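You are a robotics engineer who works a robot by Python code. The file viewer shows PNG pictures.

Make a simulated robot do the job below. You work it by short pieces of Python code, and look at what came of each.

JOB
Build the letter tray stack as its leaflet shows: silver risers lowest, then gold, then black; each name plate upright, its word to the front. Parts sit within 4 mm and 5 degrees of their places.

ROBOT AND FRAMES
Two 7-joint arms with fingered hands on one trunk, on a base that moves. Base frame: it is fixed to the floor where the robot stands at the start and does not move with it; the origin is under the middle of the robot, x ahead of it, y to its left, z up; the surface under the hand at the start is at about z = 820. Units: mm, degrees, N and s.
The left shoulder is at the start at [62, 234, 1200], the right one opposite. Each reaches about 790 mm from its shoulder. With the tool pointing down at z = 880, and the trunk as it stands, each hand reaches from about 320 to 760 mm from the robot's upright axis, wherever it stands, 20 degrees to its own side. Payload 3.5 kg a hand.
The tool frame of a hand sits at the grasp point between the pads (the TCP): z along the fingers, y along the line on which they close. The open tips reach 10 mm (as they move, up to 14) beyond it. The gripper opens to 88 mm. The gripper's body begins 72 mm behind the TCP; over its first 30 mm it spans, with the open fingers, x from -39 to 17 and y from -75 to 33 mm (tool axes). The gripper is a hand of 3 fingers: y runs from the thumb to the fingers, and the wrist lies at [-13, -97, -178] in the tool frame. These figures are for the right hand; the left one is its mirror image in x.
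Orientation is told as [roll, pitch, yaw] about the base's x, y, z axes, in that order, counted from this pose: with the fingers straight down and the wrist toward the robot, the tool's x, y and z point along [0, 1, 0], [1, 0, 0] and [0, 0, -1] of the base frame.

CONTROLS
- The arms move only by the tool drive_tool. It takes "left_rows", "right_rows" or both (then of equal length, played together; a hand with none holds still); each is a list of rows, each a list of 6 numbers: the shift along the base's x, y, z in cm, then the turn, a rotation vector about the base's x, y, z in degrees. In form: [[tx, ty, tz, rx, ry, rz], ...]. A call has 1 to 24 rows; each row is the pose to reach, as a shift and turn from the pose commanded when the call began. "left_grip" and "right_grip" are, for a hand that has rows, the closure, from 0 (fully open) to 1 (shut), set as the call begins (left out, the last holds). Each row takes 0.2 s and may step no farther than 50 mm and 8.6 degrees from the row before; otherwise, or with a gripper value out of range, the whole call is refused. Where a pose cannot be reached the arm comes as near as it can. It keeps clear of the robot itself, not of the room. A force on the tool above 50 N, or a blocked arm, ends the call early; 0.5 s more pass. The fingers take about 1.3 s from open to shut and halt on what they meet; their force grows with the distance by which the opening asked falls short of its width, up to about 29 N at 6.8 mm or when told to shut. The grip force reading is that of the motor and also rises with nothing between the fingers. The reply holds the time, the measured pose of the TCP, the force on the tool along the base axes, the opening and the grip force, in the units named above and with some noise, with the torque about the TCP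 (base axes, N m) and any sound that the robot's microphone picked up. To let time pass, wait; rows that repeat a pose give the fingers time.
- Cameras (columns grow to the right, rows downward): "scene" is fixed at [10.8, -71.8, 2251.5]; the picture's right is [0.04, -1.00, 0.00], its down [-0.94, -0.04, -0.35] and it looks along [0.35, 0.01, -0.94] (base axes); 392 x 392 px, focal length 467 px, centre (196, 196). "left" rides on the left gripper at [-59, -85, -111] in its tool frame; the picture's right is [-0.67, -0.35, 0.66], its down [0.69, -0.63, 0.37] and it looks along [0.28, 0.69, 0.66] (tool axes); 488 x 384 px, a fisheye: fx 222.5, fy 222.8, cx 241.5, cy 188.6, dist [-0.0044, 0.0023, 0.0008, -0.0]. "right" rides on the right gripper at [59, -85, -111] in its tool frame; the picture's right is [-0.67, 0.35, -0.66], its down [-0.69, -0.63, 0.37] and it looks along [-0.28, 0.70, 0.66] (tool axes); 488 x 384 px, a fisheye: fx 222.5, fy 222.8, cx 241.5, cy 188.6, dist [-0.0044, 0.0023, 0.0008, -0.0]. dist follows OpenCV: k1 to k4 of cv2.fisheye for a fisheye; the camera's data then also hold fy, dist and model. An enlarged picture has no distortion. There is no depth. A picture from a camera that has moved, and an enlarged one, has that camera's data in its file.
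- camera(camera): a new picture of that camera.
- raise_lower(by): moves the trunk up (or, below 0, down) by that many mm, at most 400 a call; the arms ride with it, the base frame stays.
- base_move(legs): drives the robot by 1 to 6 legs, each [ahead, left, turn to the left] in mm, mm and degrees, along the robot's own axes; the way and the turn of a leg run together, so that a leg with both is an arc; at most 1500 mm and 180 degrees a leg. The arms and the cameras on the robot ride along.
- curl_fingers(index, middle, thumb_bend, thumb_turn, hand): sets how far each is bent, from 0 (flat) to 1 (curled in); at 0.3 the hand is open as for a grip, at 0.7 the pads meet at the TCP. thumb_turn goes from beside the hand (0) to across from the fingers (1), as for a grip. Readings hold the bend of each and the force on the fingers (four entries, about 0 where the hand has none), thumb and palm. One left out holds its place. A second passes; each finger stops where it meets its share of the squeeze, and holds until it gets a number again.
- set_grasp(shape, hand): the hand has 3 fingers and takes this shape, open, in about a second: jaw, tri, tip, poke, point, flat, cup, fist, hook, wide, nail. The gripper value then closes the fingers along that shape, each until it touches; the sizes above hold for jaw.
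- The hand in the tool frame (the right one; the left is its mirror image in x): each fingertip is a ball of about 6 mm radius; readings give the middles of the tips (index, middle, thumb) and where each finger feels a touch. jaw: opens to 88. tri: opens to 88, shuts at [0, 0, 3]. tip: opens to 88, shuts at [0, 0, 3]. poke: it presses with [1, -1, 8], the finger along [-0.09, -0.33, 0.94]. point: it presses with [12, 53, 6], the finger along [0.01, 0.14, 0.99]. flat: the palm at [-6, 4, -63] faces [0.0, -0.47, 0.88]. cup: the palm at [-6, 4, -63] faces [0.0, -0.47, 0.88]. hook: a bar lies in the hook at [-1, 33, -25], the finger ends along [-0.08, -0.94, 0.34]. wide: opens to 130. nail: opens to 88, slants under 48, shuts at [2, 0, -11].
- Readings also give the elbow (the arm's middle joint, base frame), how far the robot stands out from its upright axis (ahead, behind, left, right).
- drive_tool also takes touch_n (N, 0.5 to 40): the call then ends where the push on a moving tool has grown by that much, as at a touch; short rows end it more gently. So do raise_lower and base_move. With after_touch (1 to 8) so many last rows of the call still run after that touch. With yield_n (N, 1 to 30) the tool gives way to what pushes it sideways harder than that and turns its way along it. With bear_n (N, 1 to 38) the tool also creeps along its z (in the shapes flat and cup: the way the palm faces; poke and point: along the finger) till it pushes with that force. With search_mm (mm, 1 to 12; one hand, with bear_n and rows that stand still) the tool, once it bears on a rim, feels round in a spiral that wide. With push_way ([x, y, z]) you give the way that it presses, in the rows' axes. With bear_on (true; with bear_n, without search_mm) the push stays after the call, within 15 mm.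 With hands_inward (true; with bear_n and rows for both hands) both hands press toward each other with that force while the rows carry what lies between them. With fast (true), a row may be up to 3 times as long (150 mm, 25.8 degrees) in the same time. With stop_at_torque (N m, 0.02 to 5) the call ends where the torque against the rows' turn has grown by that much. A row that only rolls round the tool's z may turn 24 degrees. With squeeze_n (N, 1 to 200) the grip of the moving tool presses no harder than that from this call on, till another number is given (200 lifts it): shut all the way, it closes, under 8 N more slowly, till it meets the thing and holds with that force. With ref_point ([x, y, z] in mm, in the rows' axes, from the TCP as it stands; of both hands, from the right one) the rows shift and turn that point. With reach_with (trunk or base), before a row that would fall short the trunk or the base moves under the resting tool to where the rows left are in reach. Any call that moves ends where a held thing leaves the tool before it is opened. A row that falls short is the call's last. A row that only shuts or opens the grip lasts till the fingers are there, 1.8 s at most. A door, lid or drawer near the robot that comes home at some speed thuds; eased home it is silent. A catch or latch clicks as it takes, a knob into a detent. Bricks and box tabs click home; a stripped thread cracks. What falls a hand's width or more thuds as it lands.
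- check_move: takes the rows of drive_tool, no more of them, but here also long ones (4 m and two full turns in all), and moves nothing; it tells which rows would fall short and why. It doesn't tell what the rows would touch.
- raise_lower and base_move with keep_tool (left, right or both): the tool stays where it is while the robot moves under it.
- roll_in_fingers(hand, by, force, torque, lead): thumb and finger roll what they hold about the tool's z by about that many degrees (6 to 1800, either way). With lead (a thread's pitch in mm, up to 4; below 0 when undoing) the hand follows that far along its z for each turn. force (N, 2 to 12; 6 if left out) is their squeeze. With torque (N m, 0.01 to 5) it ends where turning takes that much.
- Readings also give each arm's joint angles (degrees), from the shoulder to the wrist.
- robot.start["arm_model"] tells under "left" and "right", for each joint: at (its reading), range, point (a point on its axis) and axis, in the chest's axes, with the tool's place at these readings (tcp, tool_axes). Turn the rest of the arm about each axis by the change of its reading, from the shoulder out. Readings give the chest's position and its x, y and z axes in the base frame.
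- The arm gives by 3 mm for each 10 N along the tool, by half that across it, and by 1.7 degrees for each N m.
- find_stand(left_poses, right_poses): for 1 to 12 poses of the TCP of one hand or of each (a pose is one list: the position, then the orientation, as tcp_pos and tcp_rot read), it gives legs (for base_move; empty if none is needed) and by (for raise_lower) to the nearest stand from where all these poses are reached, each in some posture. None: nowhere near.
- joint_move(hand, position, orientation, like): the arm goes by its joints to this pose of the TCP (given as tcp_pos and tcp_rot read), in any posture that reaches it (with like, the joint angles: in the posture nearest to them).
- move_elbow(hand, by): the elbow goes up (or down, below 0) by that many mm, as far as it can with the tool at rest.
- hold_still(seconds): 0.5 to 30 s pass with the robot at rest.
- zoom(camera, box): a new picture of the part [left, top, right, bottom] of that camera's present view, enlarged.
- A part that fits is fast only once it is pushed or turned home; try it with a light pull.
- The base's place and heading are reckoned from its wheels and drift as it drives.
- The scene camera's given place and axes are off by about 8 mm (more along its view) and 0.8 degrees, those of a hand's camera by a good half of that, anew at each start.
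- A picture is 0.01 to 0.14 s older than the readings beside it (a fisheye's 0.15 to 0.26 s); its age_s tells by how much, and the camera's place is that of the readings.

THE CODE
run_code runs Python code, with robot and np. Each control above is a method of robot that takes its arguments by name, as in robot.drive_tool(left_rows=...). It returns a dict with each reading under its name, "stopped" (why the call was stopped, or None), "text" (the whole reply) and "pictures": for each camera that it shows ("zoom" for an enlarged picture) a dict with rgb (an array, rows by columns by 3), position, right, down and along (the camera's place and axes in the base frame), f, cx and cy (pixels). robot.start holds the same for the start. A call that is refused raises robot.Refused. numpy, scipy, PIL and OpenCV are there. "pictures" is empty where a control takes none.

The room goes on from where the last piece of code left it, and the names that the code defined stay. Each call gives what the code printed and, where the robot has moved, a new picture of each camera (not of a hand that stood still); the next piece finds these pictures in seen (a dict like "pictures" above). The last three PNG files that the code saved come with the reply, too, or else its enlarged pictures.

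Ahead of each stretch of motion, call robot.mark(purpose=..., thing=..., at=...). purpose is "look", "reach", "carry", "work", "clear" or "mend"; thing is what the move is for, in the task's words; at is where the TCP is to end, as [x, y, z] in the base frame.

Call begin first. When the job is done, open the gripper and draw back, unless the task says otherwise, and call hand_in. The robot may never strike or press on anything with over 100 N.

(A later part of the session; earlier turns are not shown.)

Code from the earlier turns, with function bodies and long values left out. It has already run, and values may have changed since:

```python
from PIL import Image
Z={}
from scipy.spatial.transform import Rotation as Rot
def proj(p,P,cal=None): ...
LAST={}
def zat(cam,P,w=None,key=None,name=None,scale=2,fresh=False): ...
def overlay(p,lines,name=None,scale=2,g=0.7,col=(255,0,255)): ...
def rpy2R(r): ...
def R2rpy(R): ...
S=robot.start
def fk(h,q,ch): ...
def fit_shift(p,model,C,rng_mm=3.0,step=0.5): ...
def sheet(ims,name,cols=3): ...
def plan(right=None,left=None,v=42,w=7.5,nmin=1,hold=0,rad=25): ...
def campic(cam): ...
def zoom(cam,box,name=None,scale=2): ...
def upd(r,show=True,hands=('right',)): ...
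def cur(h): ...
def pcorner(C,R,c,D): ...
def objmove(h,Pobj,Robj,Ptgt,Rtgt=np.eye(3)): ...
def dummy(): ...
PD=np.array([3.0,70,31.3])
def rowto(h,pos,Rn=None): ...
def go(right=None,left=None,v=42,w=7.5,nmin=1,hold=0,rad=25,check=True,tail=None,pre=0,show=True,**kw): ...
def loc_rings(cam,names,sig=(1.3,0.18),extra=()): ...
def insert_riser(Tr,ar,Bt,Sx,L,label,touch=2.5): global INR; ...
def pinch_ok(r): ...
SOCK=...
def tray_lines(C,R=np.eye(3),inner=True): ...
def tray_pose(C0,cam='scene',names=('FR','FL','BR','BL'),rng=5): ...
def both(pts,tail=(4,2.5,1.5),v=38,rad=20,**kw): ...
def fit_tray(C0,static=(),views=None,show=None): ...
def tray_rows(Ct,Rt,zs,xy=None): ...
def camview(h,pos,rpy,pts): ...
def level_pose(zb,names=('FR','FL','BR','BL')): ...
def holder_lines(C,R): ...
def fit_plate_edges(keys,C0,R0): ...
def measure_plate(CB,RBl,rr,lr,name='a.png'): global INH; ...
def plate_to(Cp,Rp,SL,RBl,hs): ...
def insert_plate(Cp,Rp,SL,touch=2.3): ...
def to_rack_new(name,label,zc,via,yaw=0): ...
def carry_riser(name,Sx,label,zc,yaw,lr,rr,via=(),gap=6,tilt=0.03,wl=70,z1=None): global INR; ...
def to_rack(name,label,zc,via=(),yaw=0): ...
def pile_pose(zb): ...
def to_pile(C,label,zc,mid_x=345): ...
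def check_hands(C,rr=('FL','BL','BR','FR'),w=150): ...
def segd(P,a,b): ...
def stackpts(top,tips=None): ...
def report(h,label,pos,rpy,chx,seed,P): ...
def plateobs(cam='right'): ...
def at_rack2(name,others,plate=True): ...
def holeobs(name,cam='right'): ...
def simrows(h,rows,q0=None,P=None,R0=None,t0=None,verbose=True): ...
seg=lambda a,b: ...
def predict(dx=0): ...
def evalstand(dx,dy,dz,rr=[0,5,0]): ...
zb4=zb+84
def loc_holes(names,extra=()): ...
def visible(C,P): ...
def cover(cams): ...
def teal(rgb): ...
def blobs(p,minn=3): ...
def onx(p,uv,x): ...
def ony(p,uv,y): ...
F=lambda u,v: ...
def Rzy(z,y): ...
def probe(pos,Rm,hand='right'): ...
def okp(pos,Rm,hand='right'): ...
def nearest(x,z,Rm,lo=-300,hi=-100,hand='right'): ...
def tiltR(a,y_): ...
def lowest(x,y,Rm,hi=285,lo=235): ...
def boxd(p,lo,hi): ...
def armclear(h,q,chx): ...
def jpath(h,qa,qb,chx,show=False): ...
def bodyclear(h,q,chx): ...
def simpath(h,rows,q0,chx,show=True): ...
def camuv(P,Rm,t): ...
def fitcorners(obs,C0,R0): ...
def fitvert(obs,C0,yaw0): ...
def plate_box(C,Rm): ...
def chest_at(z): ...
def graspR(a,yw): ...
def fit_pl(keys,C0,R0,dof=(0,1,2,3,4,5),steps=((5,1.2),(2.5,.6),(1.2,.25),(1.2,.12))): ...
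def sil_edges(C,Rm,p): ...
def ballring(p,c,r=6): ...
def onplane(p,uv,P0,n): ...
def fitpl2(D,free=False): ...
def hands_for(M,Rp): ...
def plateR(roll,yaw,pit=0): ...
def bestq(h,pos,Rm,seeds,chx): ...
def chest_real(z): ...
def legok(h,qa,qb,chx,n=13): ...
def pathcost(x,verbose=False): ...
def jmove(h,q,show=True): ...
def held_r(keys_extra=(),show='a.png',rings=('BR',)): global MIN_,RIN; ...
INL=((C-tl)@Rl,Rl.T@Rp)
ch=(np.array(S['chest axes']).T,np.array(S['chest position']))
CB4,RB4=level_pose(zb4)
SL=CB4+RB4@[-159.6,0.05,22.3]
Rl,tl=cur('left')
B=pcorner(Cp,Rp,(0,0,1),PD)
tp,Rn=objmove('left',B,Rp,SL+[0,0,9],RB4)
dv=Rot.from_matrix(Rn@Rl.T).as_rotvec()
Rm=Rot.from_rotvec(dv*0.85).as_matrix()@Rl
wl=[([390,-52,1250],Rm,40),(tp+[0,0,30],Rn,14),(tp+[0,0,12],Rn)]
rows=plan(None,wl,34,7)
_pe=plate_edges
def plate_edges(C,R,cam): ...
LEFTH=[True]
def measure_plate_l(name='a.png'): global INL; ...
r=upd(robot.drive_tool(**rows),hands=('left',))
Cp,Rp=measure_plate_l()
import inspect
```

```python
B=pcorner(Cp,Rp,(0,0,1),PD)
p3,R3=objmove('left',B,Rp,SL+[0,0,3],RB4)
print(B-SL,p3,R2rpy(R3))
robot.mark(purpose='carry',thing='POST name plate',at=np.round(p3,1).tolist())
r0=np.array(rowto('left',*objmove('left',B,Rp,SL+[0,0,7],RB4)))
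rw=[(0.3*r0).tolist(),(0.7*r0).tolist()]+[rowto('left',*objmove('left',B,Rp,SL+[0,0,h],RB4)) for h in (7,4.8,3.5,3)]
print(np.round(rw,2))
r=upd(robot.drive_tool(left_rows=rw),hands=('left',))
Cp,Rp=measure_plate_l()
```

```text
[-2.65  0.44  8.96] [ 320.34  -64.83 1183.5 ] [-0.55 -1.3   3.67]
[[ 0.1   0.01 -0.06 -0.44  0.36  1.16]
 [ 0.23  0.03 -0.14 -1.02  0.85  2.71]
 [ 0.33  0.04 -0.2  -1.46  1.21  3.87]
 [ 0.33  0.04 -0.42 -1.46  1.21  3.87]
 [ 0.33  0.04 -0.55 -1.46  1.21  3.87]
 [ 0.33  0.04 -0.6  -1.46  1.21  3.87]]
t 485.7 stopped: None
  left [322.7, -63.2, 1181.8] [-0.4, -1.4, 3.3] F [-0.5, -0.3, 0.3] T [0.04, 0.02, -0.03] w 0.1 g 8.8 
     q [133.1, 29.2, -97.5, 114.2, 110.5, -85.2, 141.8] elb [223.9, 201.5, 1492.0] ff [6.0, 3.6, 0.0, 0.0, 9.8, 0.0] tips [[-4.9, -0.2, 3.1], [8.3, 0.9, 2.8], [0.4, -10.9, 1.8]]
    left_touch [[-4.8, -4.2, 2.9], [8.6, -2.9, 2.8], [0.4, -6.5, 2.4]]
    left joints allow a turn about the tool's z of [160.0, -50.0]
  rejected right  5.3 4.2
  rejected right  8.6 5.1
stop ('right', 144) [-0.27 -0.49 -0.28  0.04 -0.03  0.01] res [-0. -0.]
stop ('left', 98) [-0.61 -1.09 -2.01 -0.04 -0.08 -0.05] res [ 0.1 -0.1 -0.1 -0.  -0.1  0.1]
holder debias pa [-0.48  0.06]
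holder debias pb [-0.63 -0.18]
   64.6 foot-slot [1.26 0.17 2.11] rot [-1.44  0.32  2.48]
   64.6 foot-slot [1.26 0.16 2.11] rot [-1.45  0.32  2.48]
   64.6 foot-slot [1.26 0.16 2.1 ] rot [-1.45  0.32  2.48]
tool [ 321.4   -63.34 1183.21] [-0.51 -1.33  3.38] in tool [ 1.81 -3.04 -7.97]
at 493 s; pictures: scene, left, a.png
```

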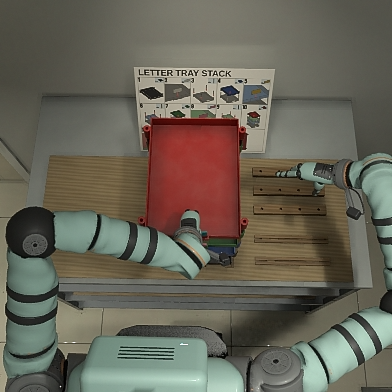

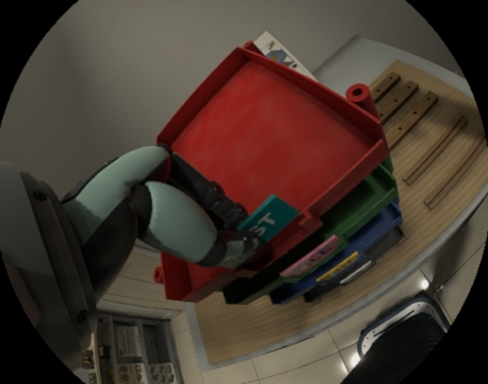

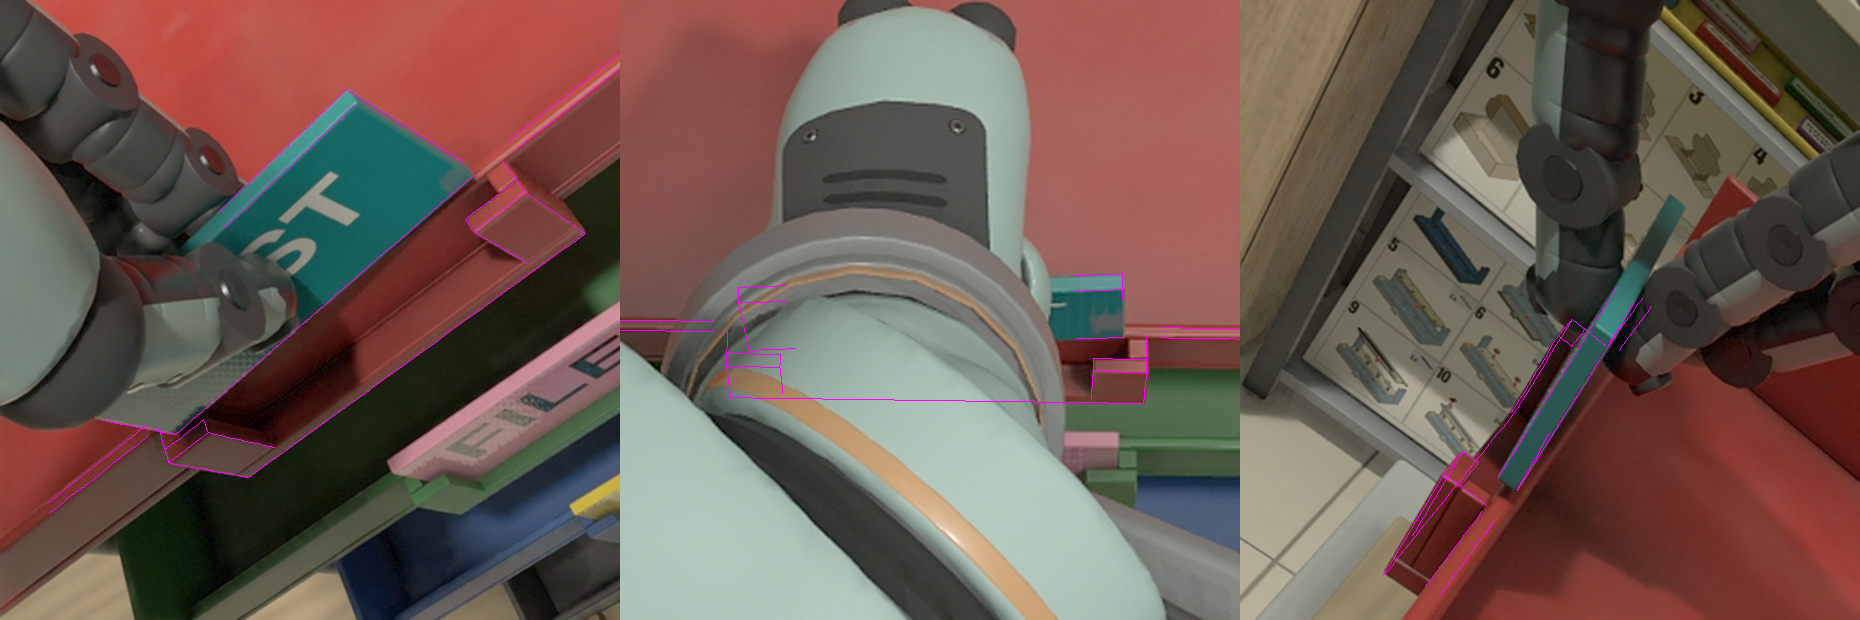

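```python
sheet([overlay(Z[k],[],None,900/Z[k]['rgb'].shape[0],0.65) for k in ['pa','pc']],'a.png')
sheet([overlay(Z[k],plate_edges(Cp,Rp,Z[k]['cam'])+holder_lines(CB4,RB4),None,900/Z[k]['rgb'].shape[0],0.65) for k in ['pa','pc']],'b.png')
```

```text
at 493 s; pictures: a.png, b.png
```

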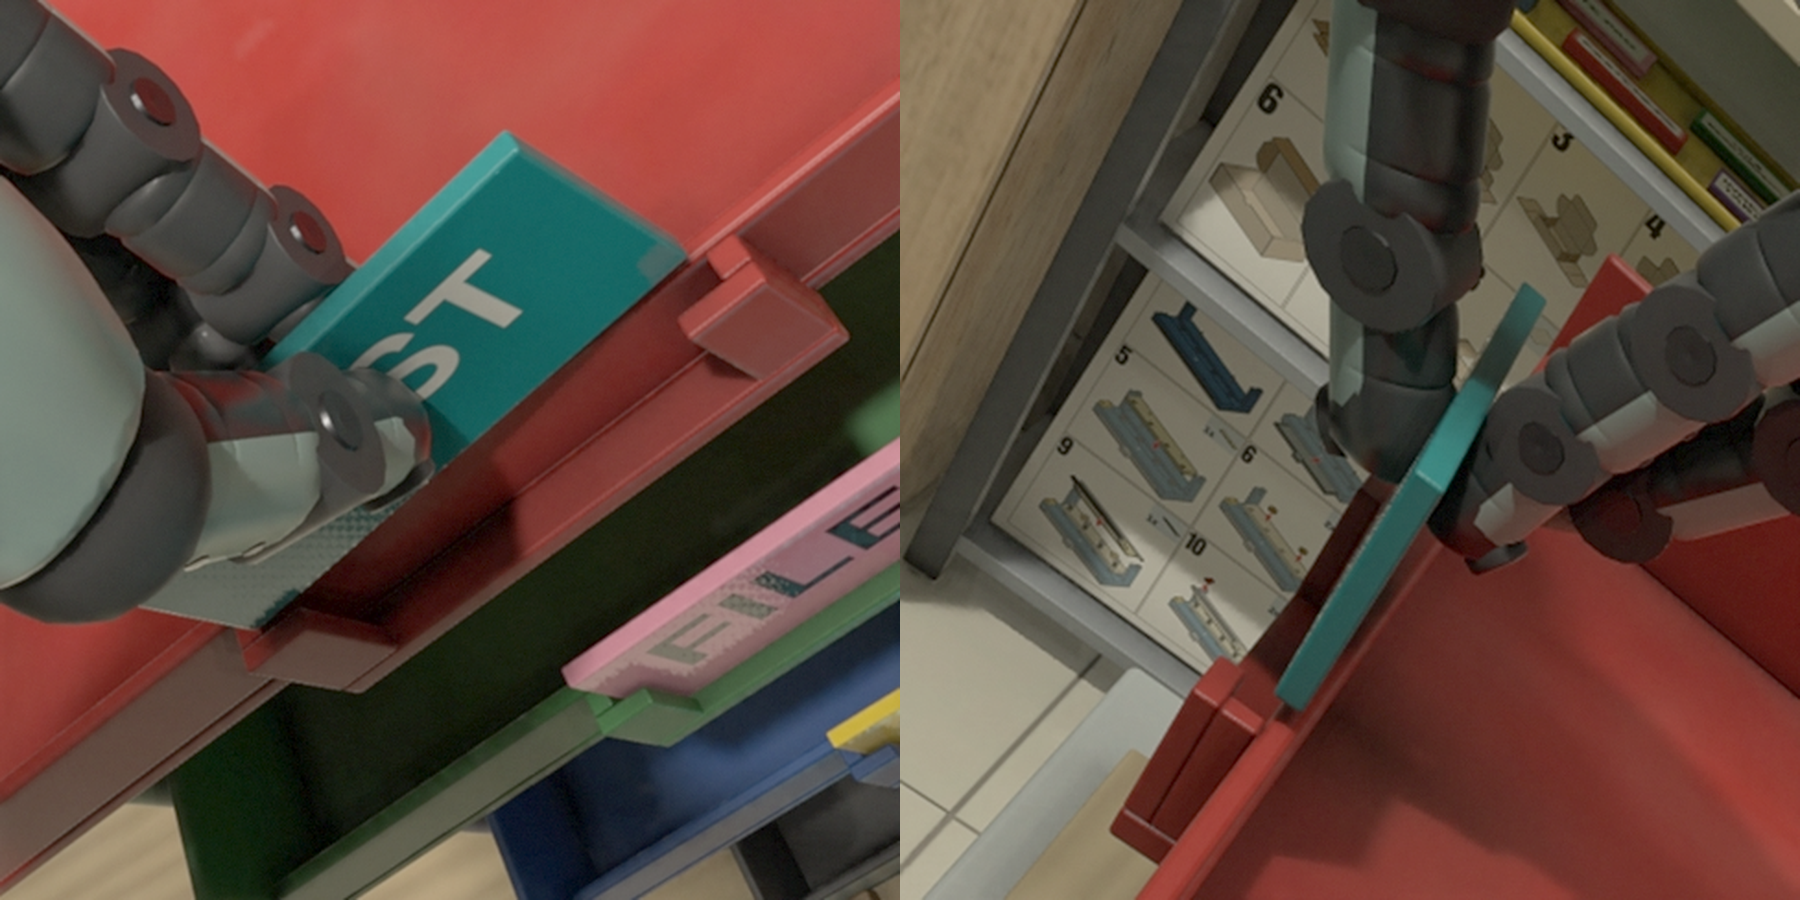

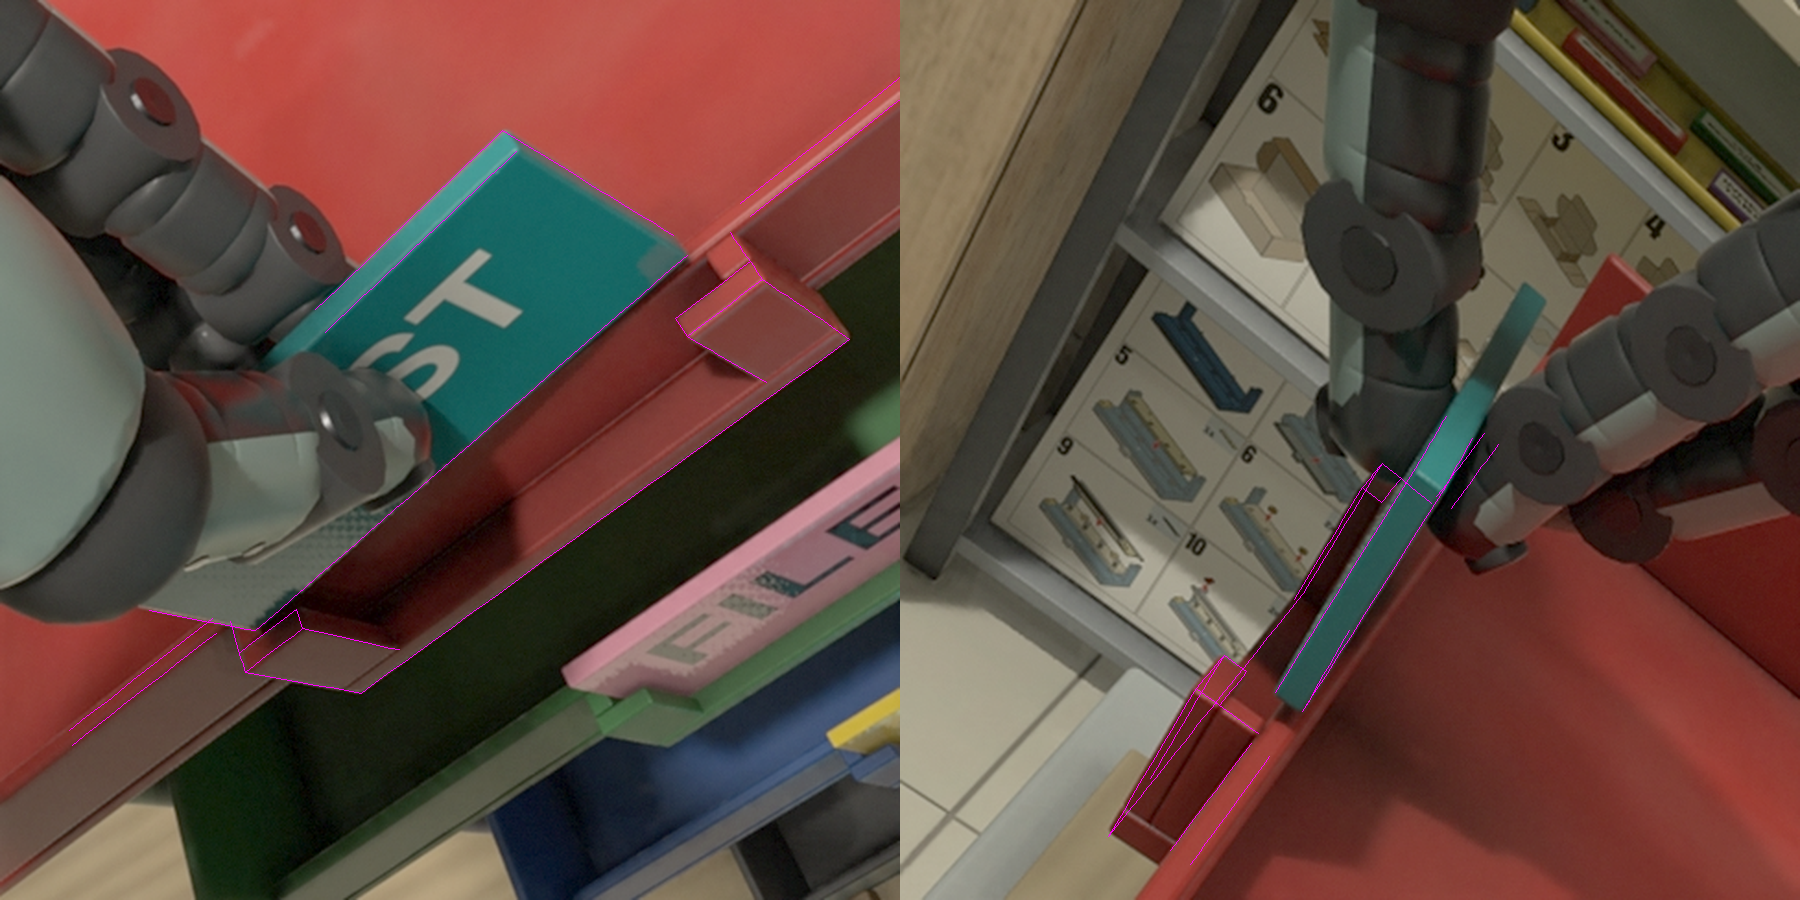

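```python
_pe_l_old=plate_edges
def plate_edges(C,R,cam):
    b=lambda x,y,z:C+R@np.array([x*PD[0]/2,-y*PD[1]/2,-z*PD[2]]); seg=lambda a,c,n=12:np.linspace(a,c,n)
    L=_pe_l_old(C,R,cam)
    if LEFTH[0] and cam=='right':
        L=L+[seg(b(-1,-1,0),b(-1,-.3,0),14),seg(b(1,-1,0),b(1,-.3,0),14),seg(b(-1,-1,0),b(1,-1,0),4),seg(b(-1,1,1),b(1,1,1),4)]
    return L
res=[fit_plate_edges(['pa','pb','pc'],Cp,Rot.from_rotvec(np.radians(rv)).as_matrix()@Rp) for rv in [(0,0,0),(0,2,-2),(0,-2,2),(1,0,-3)]]
res.sort(key=lambda x:-x[2])
for C_,R_,sc in res: print('  ',round(sc*1000,1),'foot-slot',pcorner(C_,R_,(0,0,1),PD)-SL,'rot',np.degrees(Rot.from_matrix(RB4.T@R_).as_rotvec()))
C_,R_,_=res[0]
for sy in (-1,1): print('foot end',sy,RB4.T@(pcorner(C_,R_,(0,sy,1),PD)-SL))
sheet([overlay(Z[k],plate_edges(C_,R_,Z[k]['cam'])+holder_lines(CB4,RB4),None,900/Z[k]['rgb'].shape[0],0.65) for k in ['pa','pc']],'b.png')
sheet([overlay(Z[k],L,None,900/Z[k]['rgb'].shape[0],0.65) for k,L in [('pb',[]),('pb',plate_edges(C_,R_,'scene')+holder_lines(CB4,RB4))]],'a.png')
```

```text
64.5 foot-slot [1.19 0.18 2.22] rot [-1.24  0.29  2.6 ]
   64.5 foot-slot [1.2  0.18 2.21] rot [-1.23  0.28  2.6 ]
   64.5 foot-slot [1.2  0.18 2.21] rot [-1.23  0.28  2.6 ]
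   64.5 foot-slot [1.2  0.18 2.22] rot [-1.23  0.29  2.6 ]
foot end -1 [  2.78 -34.78   2.97]
foot end 1 [-0.39 35.13  1.46]
at 493 s; pictures: b.png, a.png
```

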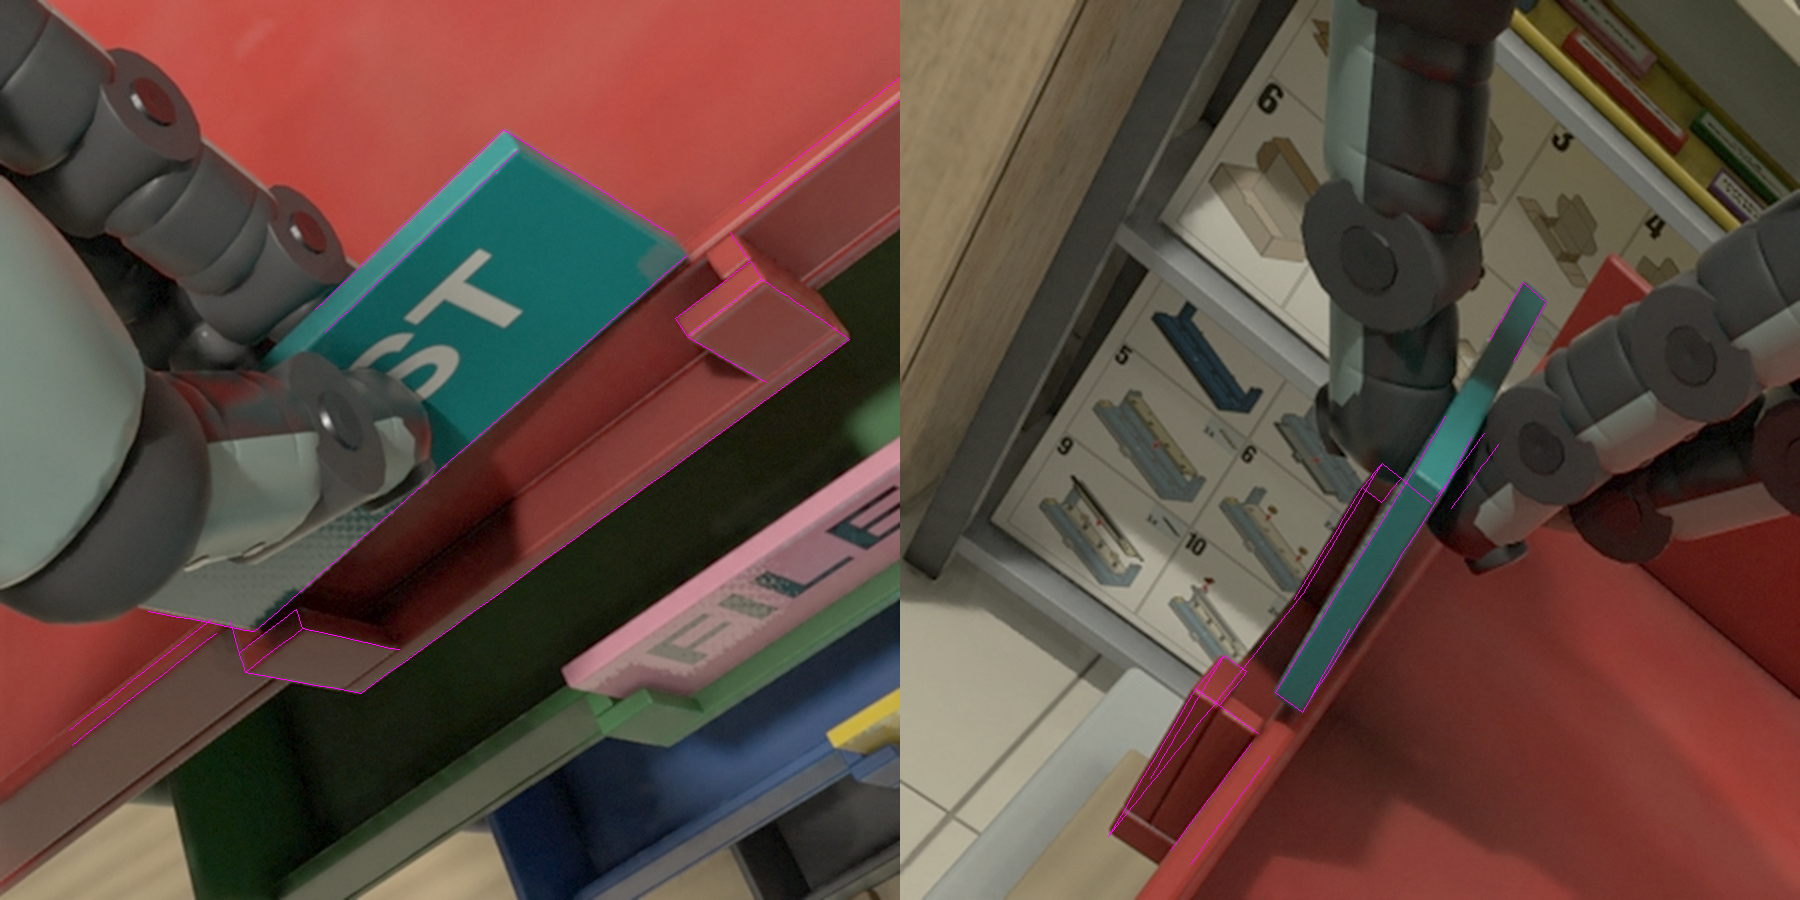

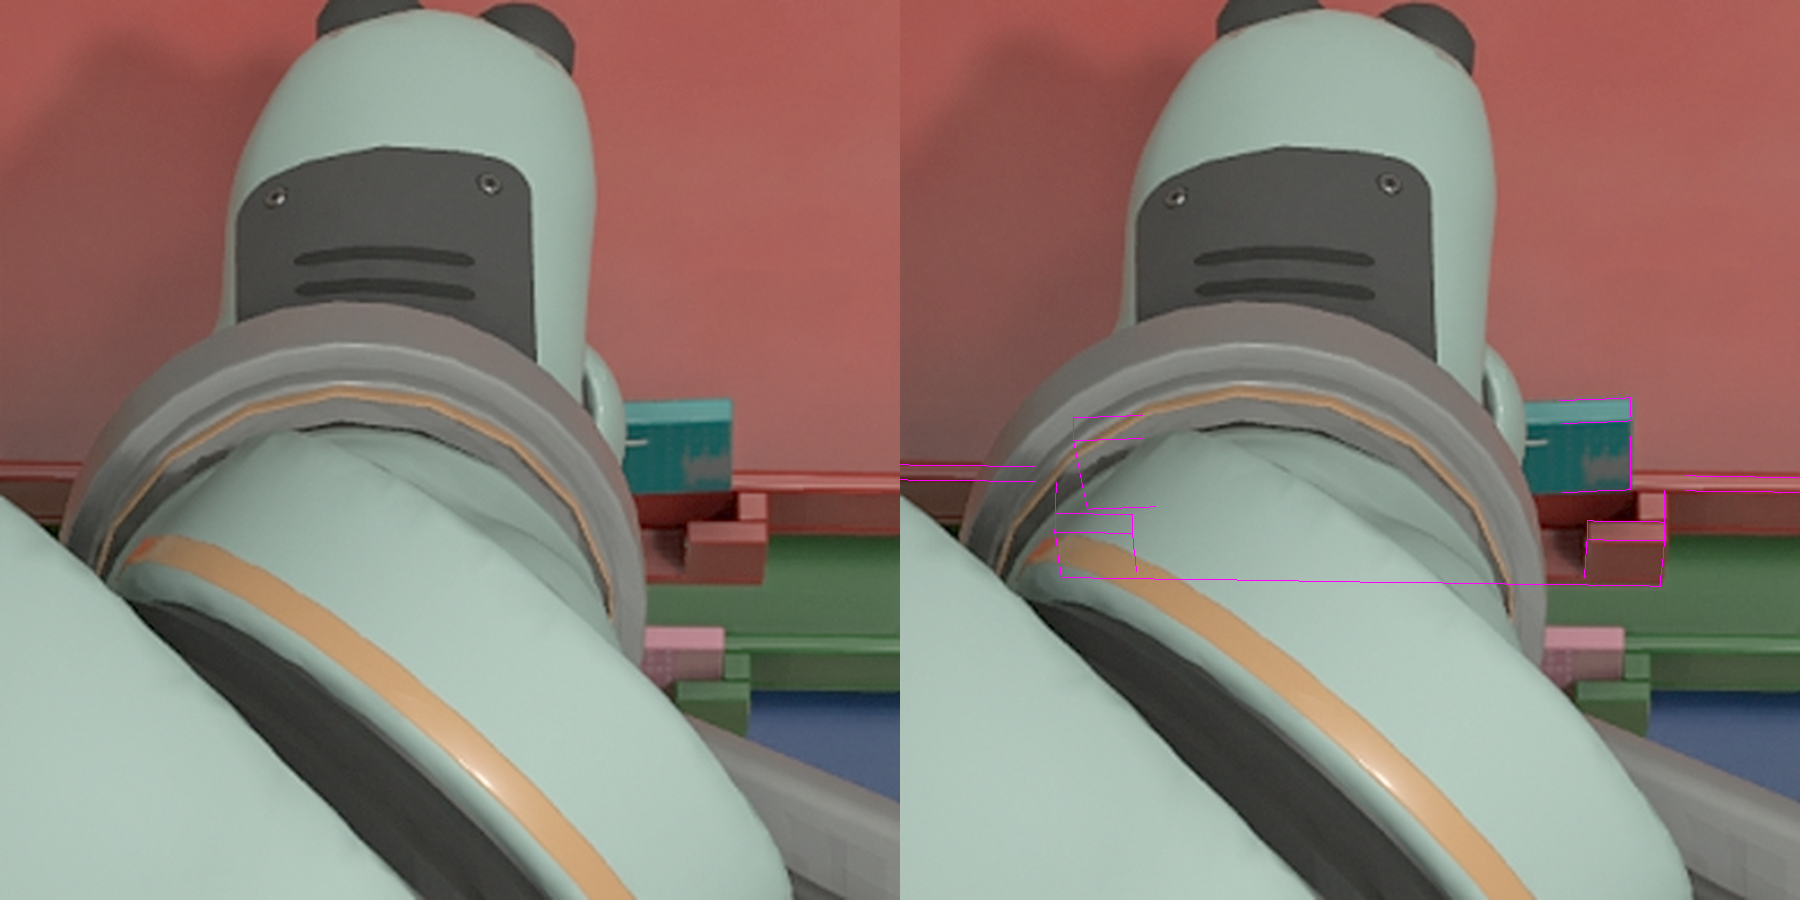

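```python
Cp,Rp=C_,R_
R,t=cur('left'); INL=((Cp-t)@R,R.T@Rp)
B=pcorner(Cp,Rp,(0,0,1),PD)
r0=np.array(rowto('left',*objmove('left',B,Rp,SL+[0,0,2.3],RB4)))
rw=[(f*r0).tolist() for f in (0.3,0.7,1.0)]
print(np.round(rw,2))
r=upd(robot.drive_tool(left_rows=rw),hands=('left',))
Cp,Rp=measure_plate_l()
for sy in (-1,1): print('foot end',sy,RB4.T@(pcorner(Cp,Rp,(0,sy,1),PD)-SL))
```

```text
[[-0.04 -0.03  0.    0.37 -0.09 -0.78]
 [-0.1  -0.06  0.01  0.86 -0.2  -1.82]
 [-0.14 -0.08  0.01  1.24 -0.29 -2.6 ]]
t 495.8 stopped: None
  left [320.9, -65.0, 1183.3] [0.7, -1.8, 0.9] F [0.8, -0.3, 1.0] T [-0.01, -0.04, 0.0] w 0.1 g 9.2 
     q [133.0, 29.0, -97.1, 114.4, 110.0, -85.3, 139.9] elb [222.2, 200.5, 1491.1] ff [6.3, 4.0, 0.0, 0.0, 10.1, 0.0] tips [[-4.9, -0.2, 3.1], [8.8, 0.7, 3.4], [-1.4, -11.3, 2.6]]
    left_touch [[-4.6, -4.5, 2.9], [9.2, -3.9, 2.8], [-1.7, -6.6, 2.1]]
    left joints allow a turn about the tool's z of [150.0, -50.0]
  rejected right  4.9 3.9
  rejected right  8.6 5.0
stop ('right', 144) [-0.28 -0.46 -0.28  0.04 -0.03  0.01] res [-0. -0.]
stop ('left', 99) [ 0.02  1.11 -1.14  0.01 -0.08 -0.04] res [ 0.1  0.1 -0.   0.  -0.1 -0.1]
holder debias pa [-0.41  0.05]
holder debias pb [-0.42  0.06]
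   65.4 foot-slot [-0.5  -0.69  2.63] rot [ 0.01 -0.01  0.35]
   65.4 foot-slot [-0.49 -0.69  2.63] rot [-0.   -0.01  0.35]
   65.4 foot-slot [-0.5  -0.69  2.63] rot [ 0.01 -0.01  0.34]
tool [ 319.61  -64.92 1183.62] [ 0.68 -1.73  1.09] in tool [ 1.78 -3.18 -8.08]
foot end -1 [ -0.28 -35.68   2.62]
foot end 1 [-0.71 34.31  2.63]
at 503 s; pictures: scene, a.png
```

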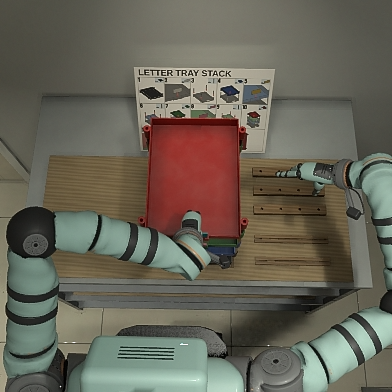

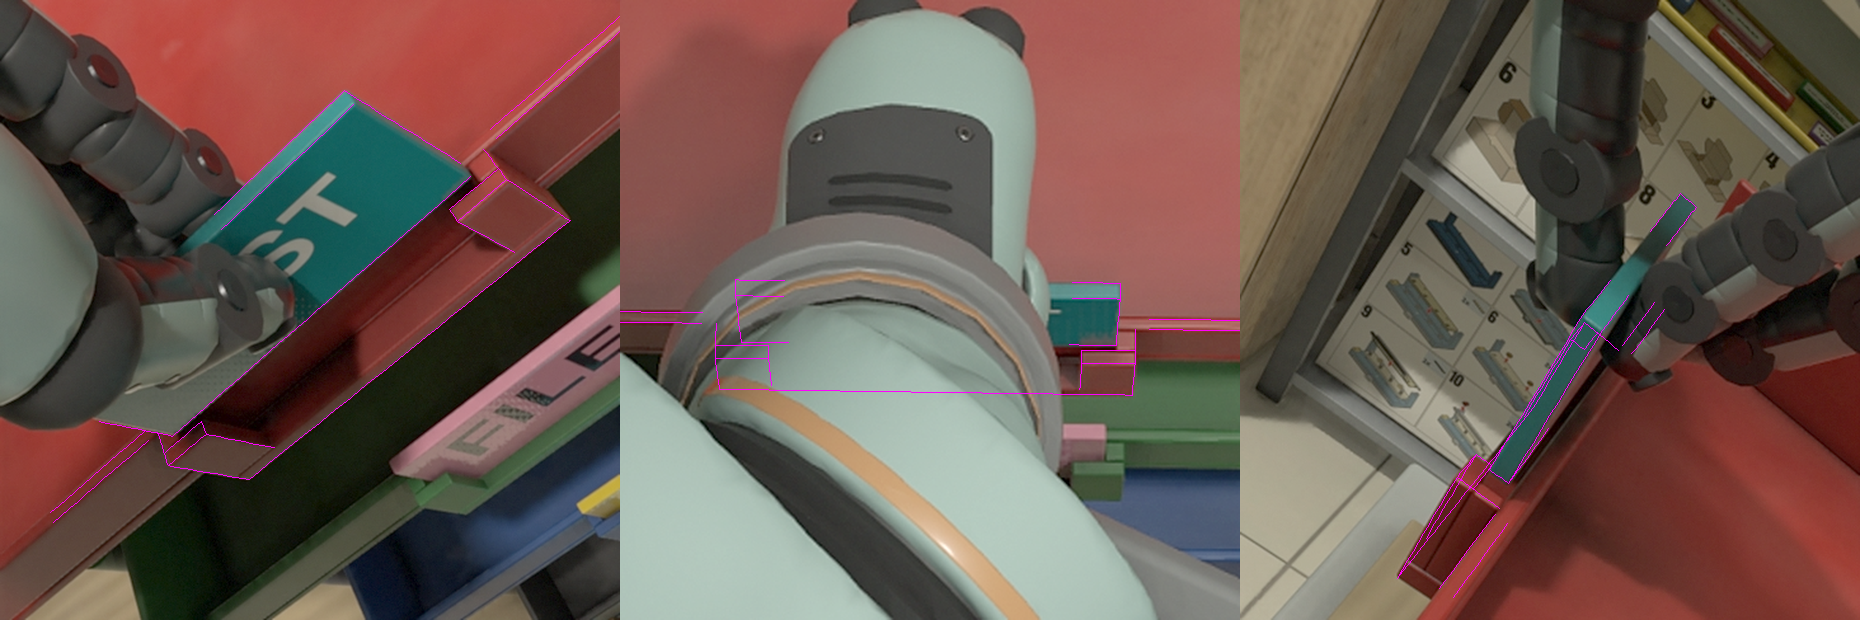

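```python
B=pcorner(Cp,Rp,(0,0,1),PD)
tgt=lambda h: objmove('left',B,Rp,SL+[-0.05,-0.1,h],RB4)
robot.mark(purpose='carry',thing='POST name plate',at=np.round(tgt(-15)[0],1).tolist())
rw=[rowto('left',*tgt(h)) for h in (2.4,1.8,0.9,-0.5,-2.5,-6,-10.5,-13.5,-15)]
print(np.round(rw,2))
t0=cur('left')[1].copy()
r=upd(robot.drive_tool(left_rows=rw,touch_n=3.0),hands=('left',))
print(r['text'][:400])
print('moved',cur('left')[1]-t0)
```

```text
[[ 0.04  0.06 -0.02 -0.01  0.01 -0.35]
 [ 0.04  0.06 -0.08 -0.01  0.01 -0.35]
 [ 0.04  0.06 -0.17 -0.01  0.01 -0.35]
 [ 0.04  0.06 -0.31 -0.01  0.01 -0.35]
 [ 0.04  0.06 -0.51 -0.01  0.01 -0.35]
 [ 0.04  0.06 -0.86 -0.01  0.01 -0.35]
 [ 0.04  0.06 -1.31 -0.01  0.01 -0.35]
 [ 0.04  0.06 -1.61 -0.01  0.01 -0.35]
 [ 0.04  0.06 -1.76 -0.01  0.01 -0.35]]
t 505.7 stopped: None
  left [320.8, -63.6, 1165.5] [0.7, -1.8, 0.5] F [0.0, 0.3, 1.6] T [0.02, 0.04, 0.01] w 0.1 g 9.2 
     q [131.6, 27.9, -98.2, 115.4, 107.0, -84.4, 141.5] elb [229.0, 200.6, 1481.4] ff [6.2, 5.8, 0.1, 0.0, 10.3, 0.0] tips [[-4.9, -0.2, 3.1], [8.8, 0.7, 3.4], [-1.4, -11.3, 2.6]]
    left_touch [[-5.9, -4.1, 3.3], [7.7, -3.2, 3.8], [-0.9, -6.8, 1.8]]
    left joints allow a turn about the tool's z of [160.0, -40.0]
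clock: 505.7
left_tcp_pos: [320.8, -63.6, 1165.5]
left_tcp_rot: [0.7, -1.8, 0.5]
left_contact_force: [0.0, 0.3, 1.6]
left_ft_torque: [0.02, 0.04, 0.01]
left_gripper_width: 0.1
left_grasp_force: 9.2
left_shape: jaw
left_bend: [0.71, 0.72, 0.66, 1.0]
left_finger forces: [6.2, 5.8, 0.1, 0.0, 10.3, 0.0]
left_fingertips: [[-4.9, -0.2, 3.1], [8.8, 0.7, 3.4], [-1.4, -11.3, 2.6]]
left_touch: [[-5.9, -4.1,
moved [  0.12  -0.04 -18.44]
at 506 s; pictures: scene, left
```

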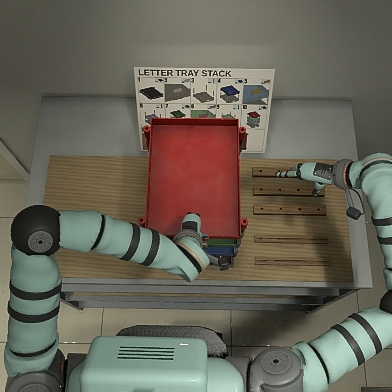

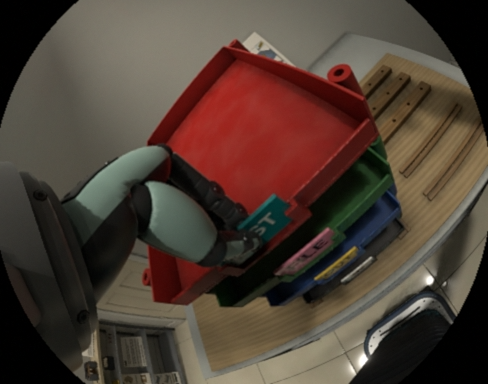

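```python
R,t=cur('left'); C0=t+R@INL[0]; R0=R@INL[1]
print('foot-slot predicted',pcorner(C0,R0,(0,0,1),PD)-SL)
zat('left',t-[0,0,12],w=125,key='pa',fresh=True); zat('right',SL,w=50,key='pc',fresh=True)
sheet([overlay(Z[k],[],None,900/Z[k]['rgb'].shape[0],0.65) for k in ['pa','pc']],'a.png')
```

```text
foot-slot predicted [ -0.36  -0.68 -15.81]
at 509 s; pictures: a.png
```

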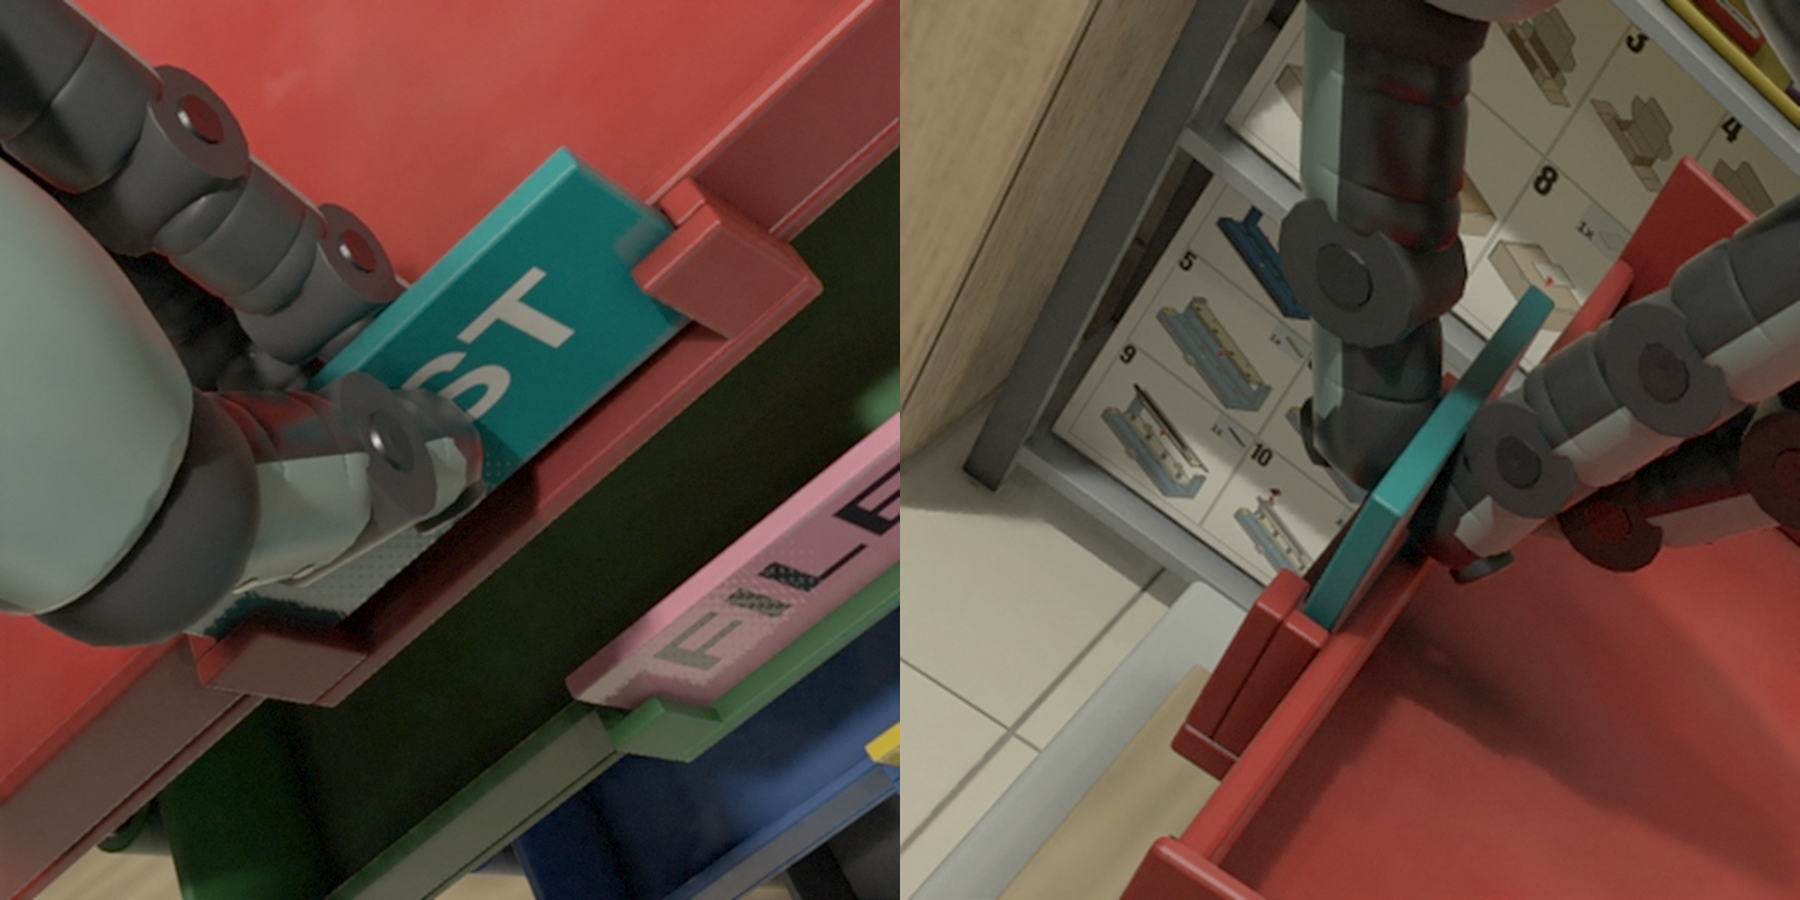

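```python
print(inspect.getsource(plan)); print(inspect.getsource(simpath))
R,t=cur('left')
wp=[(t+[0,0,45],R2rpy(R)),(np.array([330,20,1250.]),[0,-5,-8]),(np.array([370,200,1265.]),[0,-12,-30])]
rows=plan(None,wp,42,7.5,1,0,25)
print(len(rows['left_rows'])); print(np.round(rows['left_rows'],1))
print(robot.check_move(**rows)['text'])
print(S['left_joint angles'], S.get('chest'), [k for k in S if 'chest' in k])
```

```text
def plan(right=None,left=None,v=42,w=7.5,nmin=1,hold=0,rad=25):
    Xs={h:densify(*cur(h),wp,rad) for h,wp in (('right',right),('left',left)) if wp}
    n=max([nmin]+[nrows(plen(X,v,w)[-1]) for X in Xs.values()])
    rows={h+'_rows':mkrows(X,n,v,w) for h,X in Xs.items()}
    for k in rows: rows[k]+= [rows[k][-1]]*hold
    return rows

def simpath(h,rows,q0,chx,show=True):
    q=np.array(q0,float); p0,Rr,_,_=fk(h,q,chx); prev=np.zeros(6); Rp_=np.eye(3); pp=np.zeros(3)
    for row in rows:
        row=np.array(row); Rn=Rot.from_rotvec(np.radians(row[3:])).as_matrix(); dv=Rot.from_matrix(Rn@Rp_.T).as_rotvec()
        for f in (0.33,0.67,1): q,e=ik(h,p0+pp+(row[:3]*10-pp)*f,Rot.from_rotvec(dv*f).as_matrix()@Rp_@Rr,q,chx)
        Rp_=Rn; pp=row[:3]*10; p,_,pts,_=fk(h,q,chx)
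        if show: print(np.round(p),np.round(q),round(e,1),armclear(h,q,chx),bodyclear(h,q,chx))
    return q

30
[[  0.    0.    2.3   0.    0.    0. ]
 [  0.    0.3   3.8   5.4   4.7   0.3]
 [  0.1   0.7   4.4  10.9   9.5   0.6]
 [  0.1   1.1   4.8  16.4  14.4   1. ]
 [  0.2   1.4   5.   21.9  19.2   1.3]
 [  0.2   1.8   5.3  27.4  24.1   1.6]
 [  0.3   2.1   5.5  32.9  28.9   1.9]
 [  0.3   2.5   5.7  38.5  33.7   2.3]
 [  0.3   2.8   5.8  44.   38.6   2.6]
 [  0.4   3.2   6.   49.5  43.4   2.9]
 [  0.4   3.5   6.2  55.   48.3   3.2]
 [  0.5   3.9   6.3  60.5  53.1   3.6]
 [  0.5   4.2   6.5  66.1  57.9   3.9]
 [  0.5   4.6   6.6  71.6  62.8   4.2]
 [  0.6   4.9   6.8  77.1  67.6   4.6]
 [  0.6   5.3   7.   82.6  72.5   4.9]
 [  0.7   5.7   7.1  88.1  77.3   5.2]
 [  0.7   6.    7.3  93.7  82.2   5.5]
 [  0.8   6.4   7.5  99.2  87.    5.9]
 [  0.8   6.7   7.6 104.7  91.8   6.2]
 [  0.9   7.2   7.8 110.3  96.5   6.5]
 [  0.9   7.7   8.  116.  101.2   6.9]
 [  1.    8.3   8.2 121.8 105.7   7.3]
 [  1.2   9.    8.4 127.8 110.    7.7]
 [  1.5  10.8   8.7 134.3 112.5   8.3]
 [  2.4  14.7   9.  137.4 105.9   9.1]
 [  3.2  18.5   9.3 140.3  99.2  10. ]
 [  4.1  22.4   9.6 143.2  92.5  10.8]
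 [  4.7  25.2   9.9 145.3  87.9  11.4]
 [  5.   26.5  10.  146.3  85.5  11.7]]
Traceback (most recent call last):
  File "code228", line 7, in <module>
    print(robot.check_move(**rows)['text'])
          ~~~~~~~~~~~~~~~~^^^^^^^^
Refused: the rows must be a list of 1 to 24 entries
at 509 s; pictures: none, as the robot has not moved
```

```python
print(rpy2R([0,-5,-8]), R)
```

```text
[[ 0.99  0.14 -0.09]
 [-0.14  0.99  0.01]
 [ 0.09  0.    1.  ]] [[-0.01  1.    0.03]
 [ 1.    0.01  0.01]
 [ 0.01  0.03 -1.  ]]
at 509 s; pictures: none, as the robot has not moved
```

```python
R0=np.array([[0.,1,0],[1,0,0],[0,0,-1]])
R,t=cur('left'); print(t,R2rpy(R))
wp=[(t+[0,0,45],R2rpy(R)),(np.array([330,20,1245.]),[0,-5,-8]),(np.array([370,200,1260.]),[0,-12,-30])]
rows=plan(None,wp,42,7.5,1,0,25)
print(len(rows['left_rows'])); print(np.round(rows['left_rows'],1))
print(robot.check_move(**rows)['text'])
print([k for k in S if 'chest' in k])
import re
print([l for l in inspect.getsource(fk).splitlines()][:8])
```

```text
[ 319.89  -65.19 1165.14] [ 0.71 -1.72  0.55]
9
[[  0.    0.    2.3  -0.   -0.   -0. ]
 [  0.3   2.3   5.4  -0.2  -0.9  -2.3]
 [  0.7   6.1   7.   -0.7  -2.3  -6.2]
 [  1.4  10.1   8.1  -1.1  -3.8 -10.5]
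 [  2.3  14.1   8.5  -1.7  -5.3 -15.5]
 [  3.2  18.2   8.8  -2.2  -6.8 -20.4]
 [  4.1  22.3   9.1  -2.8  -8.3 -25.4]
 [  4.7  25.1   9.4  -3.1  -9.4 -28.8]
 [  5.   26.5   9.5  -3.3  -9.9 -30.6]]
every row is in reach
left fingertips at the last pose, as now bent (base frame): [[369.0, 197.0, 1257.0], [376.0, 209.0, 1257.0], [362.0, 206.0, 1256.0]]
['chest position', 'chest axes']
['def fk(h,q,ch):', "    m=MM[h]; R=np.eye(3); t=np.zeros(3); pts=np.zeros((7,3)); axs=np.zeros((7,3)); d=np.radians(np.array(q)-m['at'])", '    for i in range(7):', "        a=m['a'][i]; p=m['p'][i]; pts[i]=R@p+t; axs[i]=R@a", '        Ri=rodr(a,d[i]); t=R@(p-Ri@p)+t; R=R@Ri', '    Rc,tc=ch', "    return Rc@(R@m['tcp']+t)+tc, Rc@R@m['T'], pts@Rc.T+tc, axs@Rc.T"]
at 511 s; pictures: scene
```

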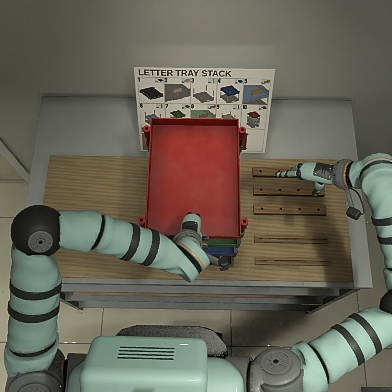

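```python
print('right width',S['right_gripper_width'])
robot.mark(purpose='clear',thing='POST name plate',at=[370,200,1260])
R,t=cur('left')
wp=[(t+[0,0,55],R2rpy(R),18),(np.array([330,20,1245.]),[0,-5,-8]),(np.array([370,200,1260.]),[0,-12,-30])]
r=go(left=wp,pre=3,left_grip=0.0)
print([l for l in r['text'].splitlines() if 'sound' in l.lower() or 'heard' in l.lower()])
```

```text
right width 81.0
t 520.2 stopped: None
  left [370.7, 203.2, 1261.1] [-0.1, -12.0, -29.8] F [0.1, -0.2, 0.8] T [-0.01, 0.01, -0.02] w 80.8 g 0.1 
     q [109.7, 96.6, -84.4, 130.9, 106.0, -56.0, 51.4] elb [82.0, 499.8, 1399.3] ff [0.0, 0.0, 0.1, 0.0, 0.0, 0.0] tips [[-5.0, 48.0, 3.0], [8.4, 50.0, 4.7], [-0.1, -50.3, 0.2]]
    left joints allow a turn about the tool's z of [80.0, -120.0]
[]
at 520 s; pictures: scene, left
```

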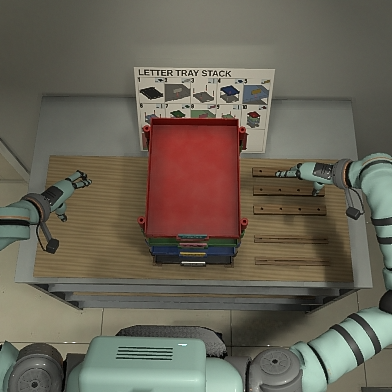

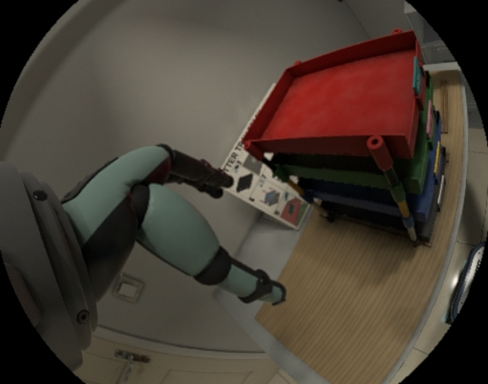

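```python
qs=zoom('scene',[160,215,228,283]); ql=zoom('left',[330,20,488,270]); qr=campic('right')
zat('right',SL,w=50,key='pc',fresh=True)
zat('scene',SL,w=48,key='pb',fresh=True)
Cs=SL+RB4@[0,0,-18.4+PD[2]]
def box(C,Rm):
    b=lambda x,y,z:C+Rm@np.array([x*PD[0]/2,y*PD[1]/2,-z*PD[2]]); seg=lambda a,c:np.linspace(a,c,6)
    return [seg(b(sx,-1,0),b(sx,1,0)) for sx in (1,-1)]+[seg(b(1,sy,0),b(-1,sy,0)) for sy in (1,-1)]+[seg(b(-1,-1,1),b(-1,1,1))]+[seg(b(-1,sy,0),b(-1,sy,1)) for sy in (1,-1)]
im1=overlay(qs,[],None,900/qs['rgb'].shape[0],0.65); im2=overlay(ql,[],None,900/ql['rgb'].shape[0],0.55)
W=Image.new('RGB',(im1.width+im2.width,900)); W.paste(im1,(0,0)); W.paste(im2,(im1.width,0)); W.save('a.png')
sheet([overlay(Z[k],box(Cs,RB4)+holder_lines(CB4,RB4),None,800/Z[k]['rgb'].shape[0],0.65) for k in ['pb','pc']],'b.png')
overlay(LAST['right'],[],'c.png',2.2,0.6)
```

```text
at 524 s; pictures: a.png, b.png, c.png
```

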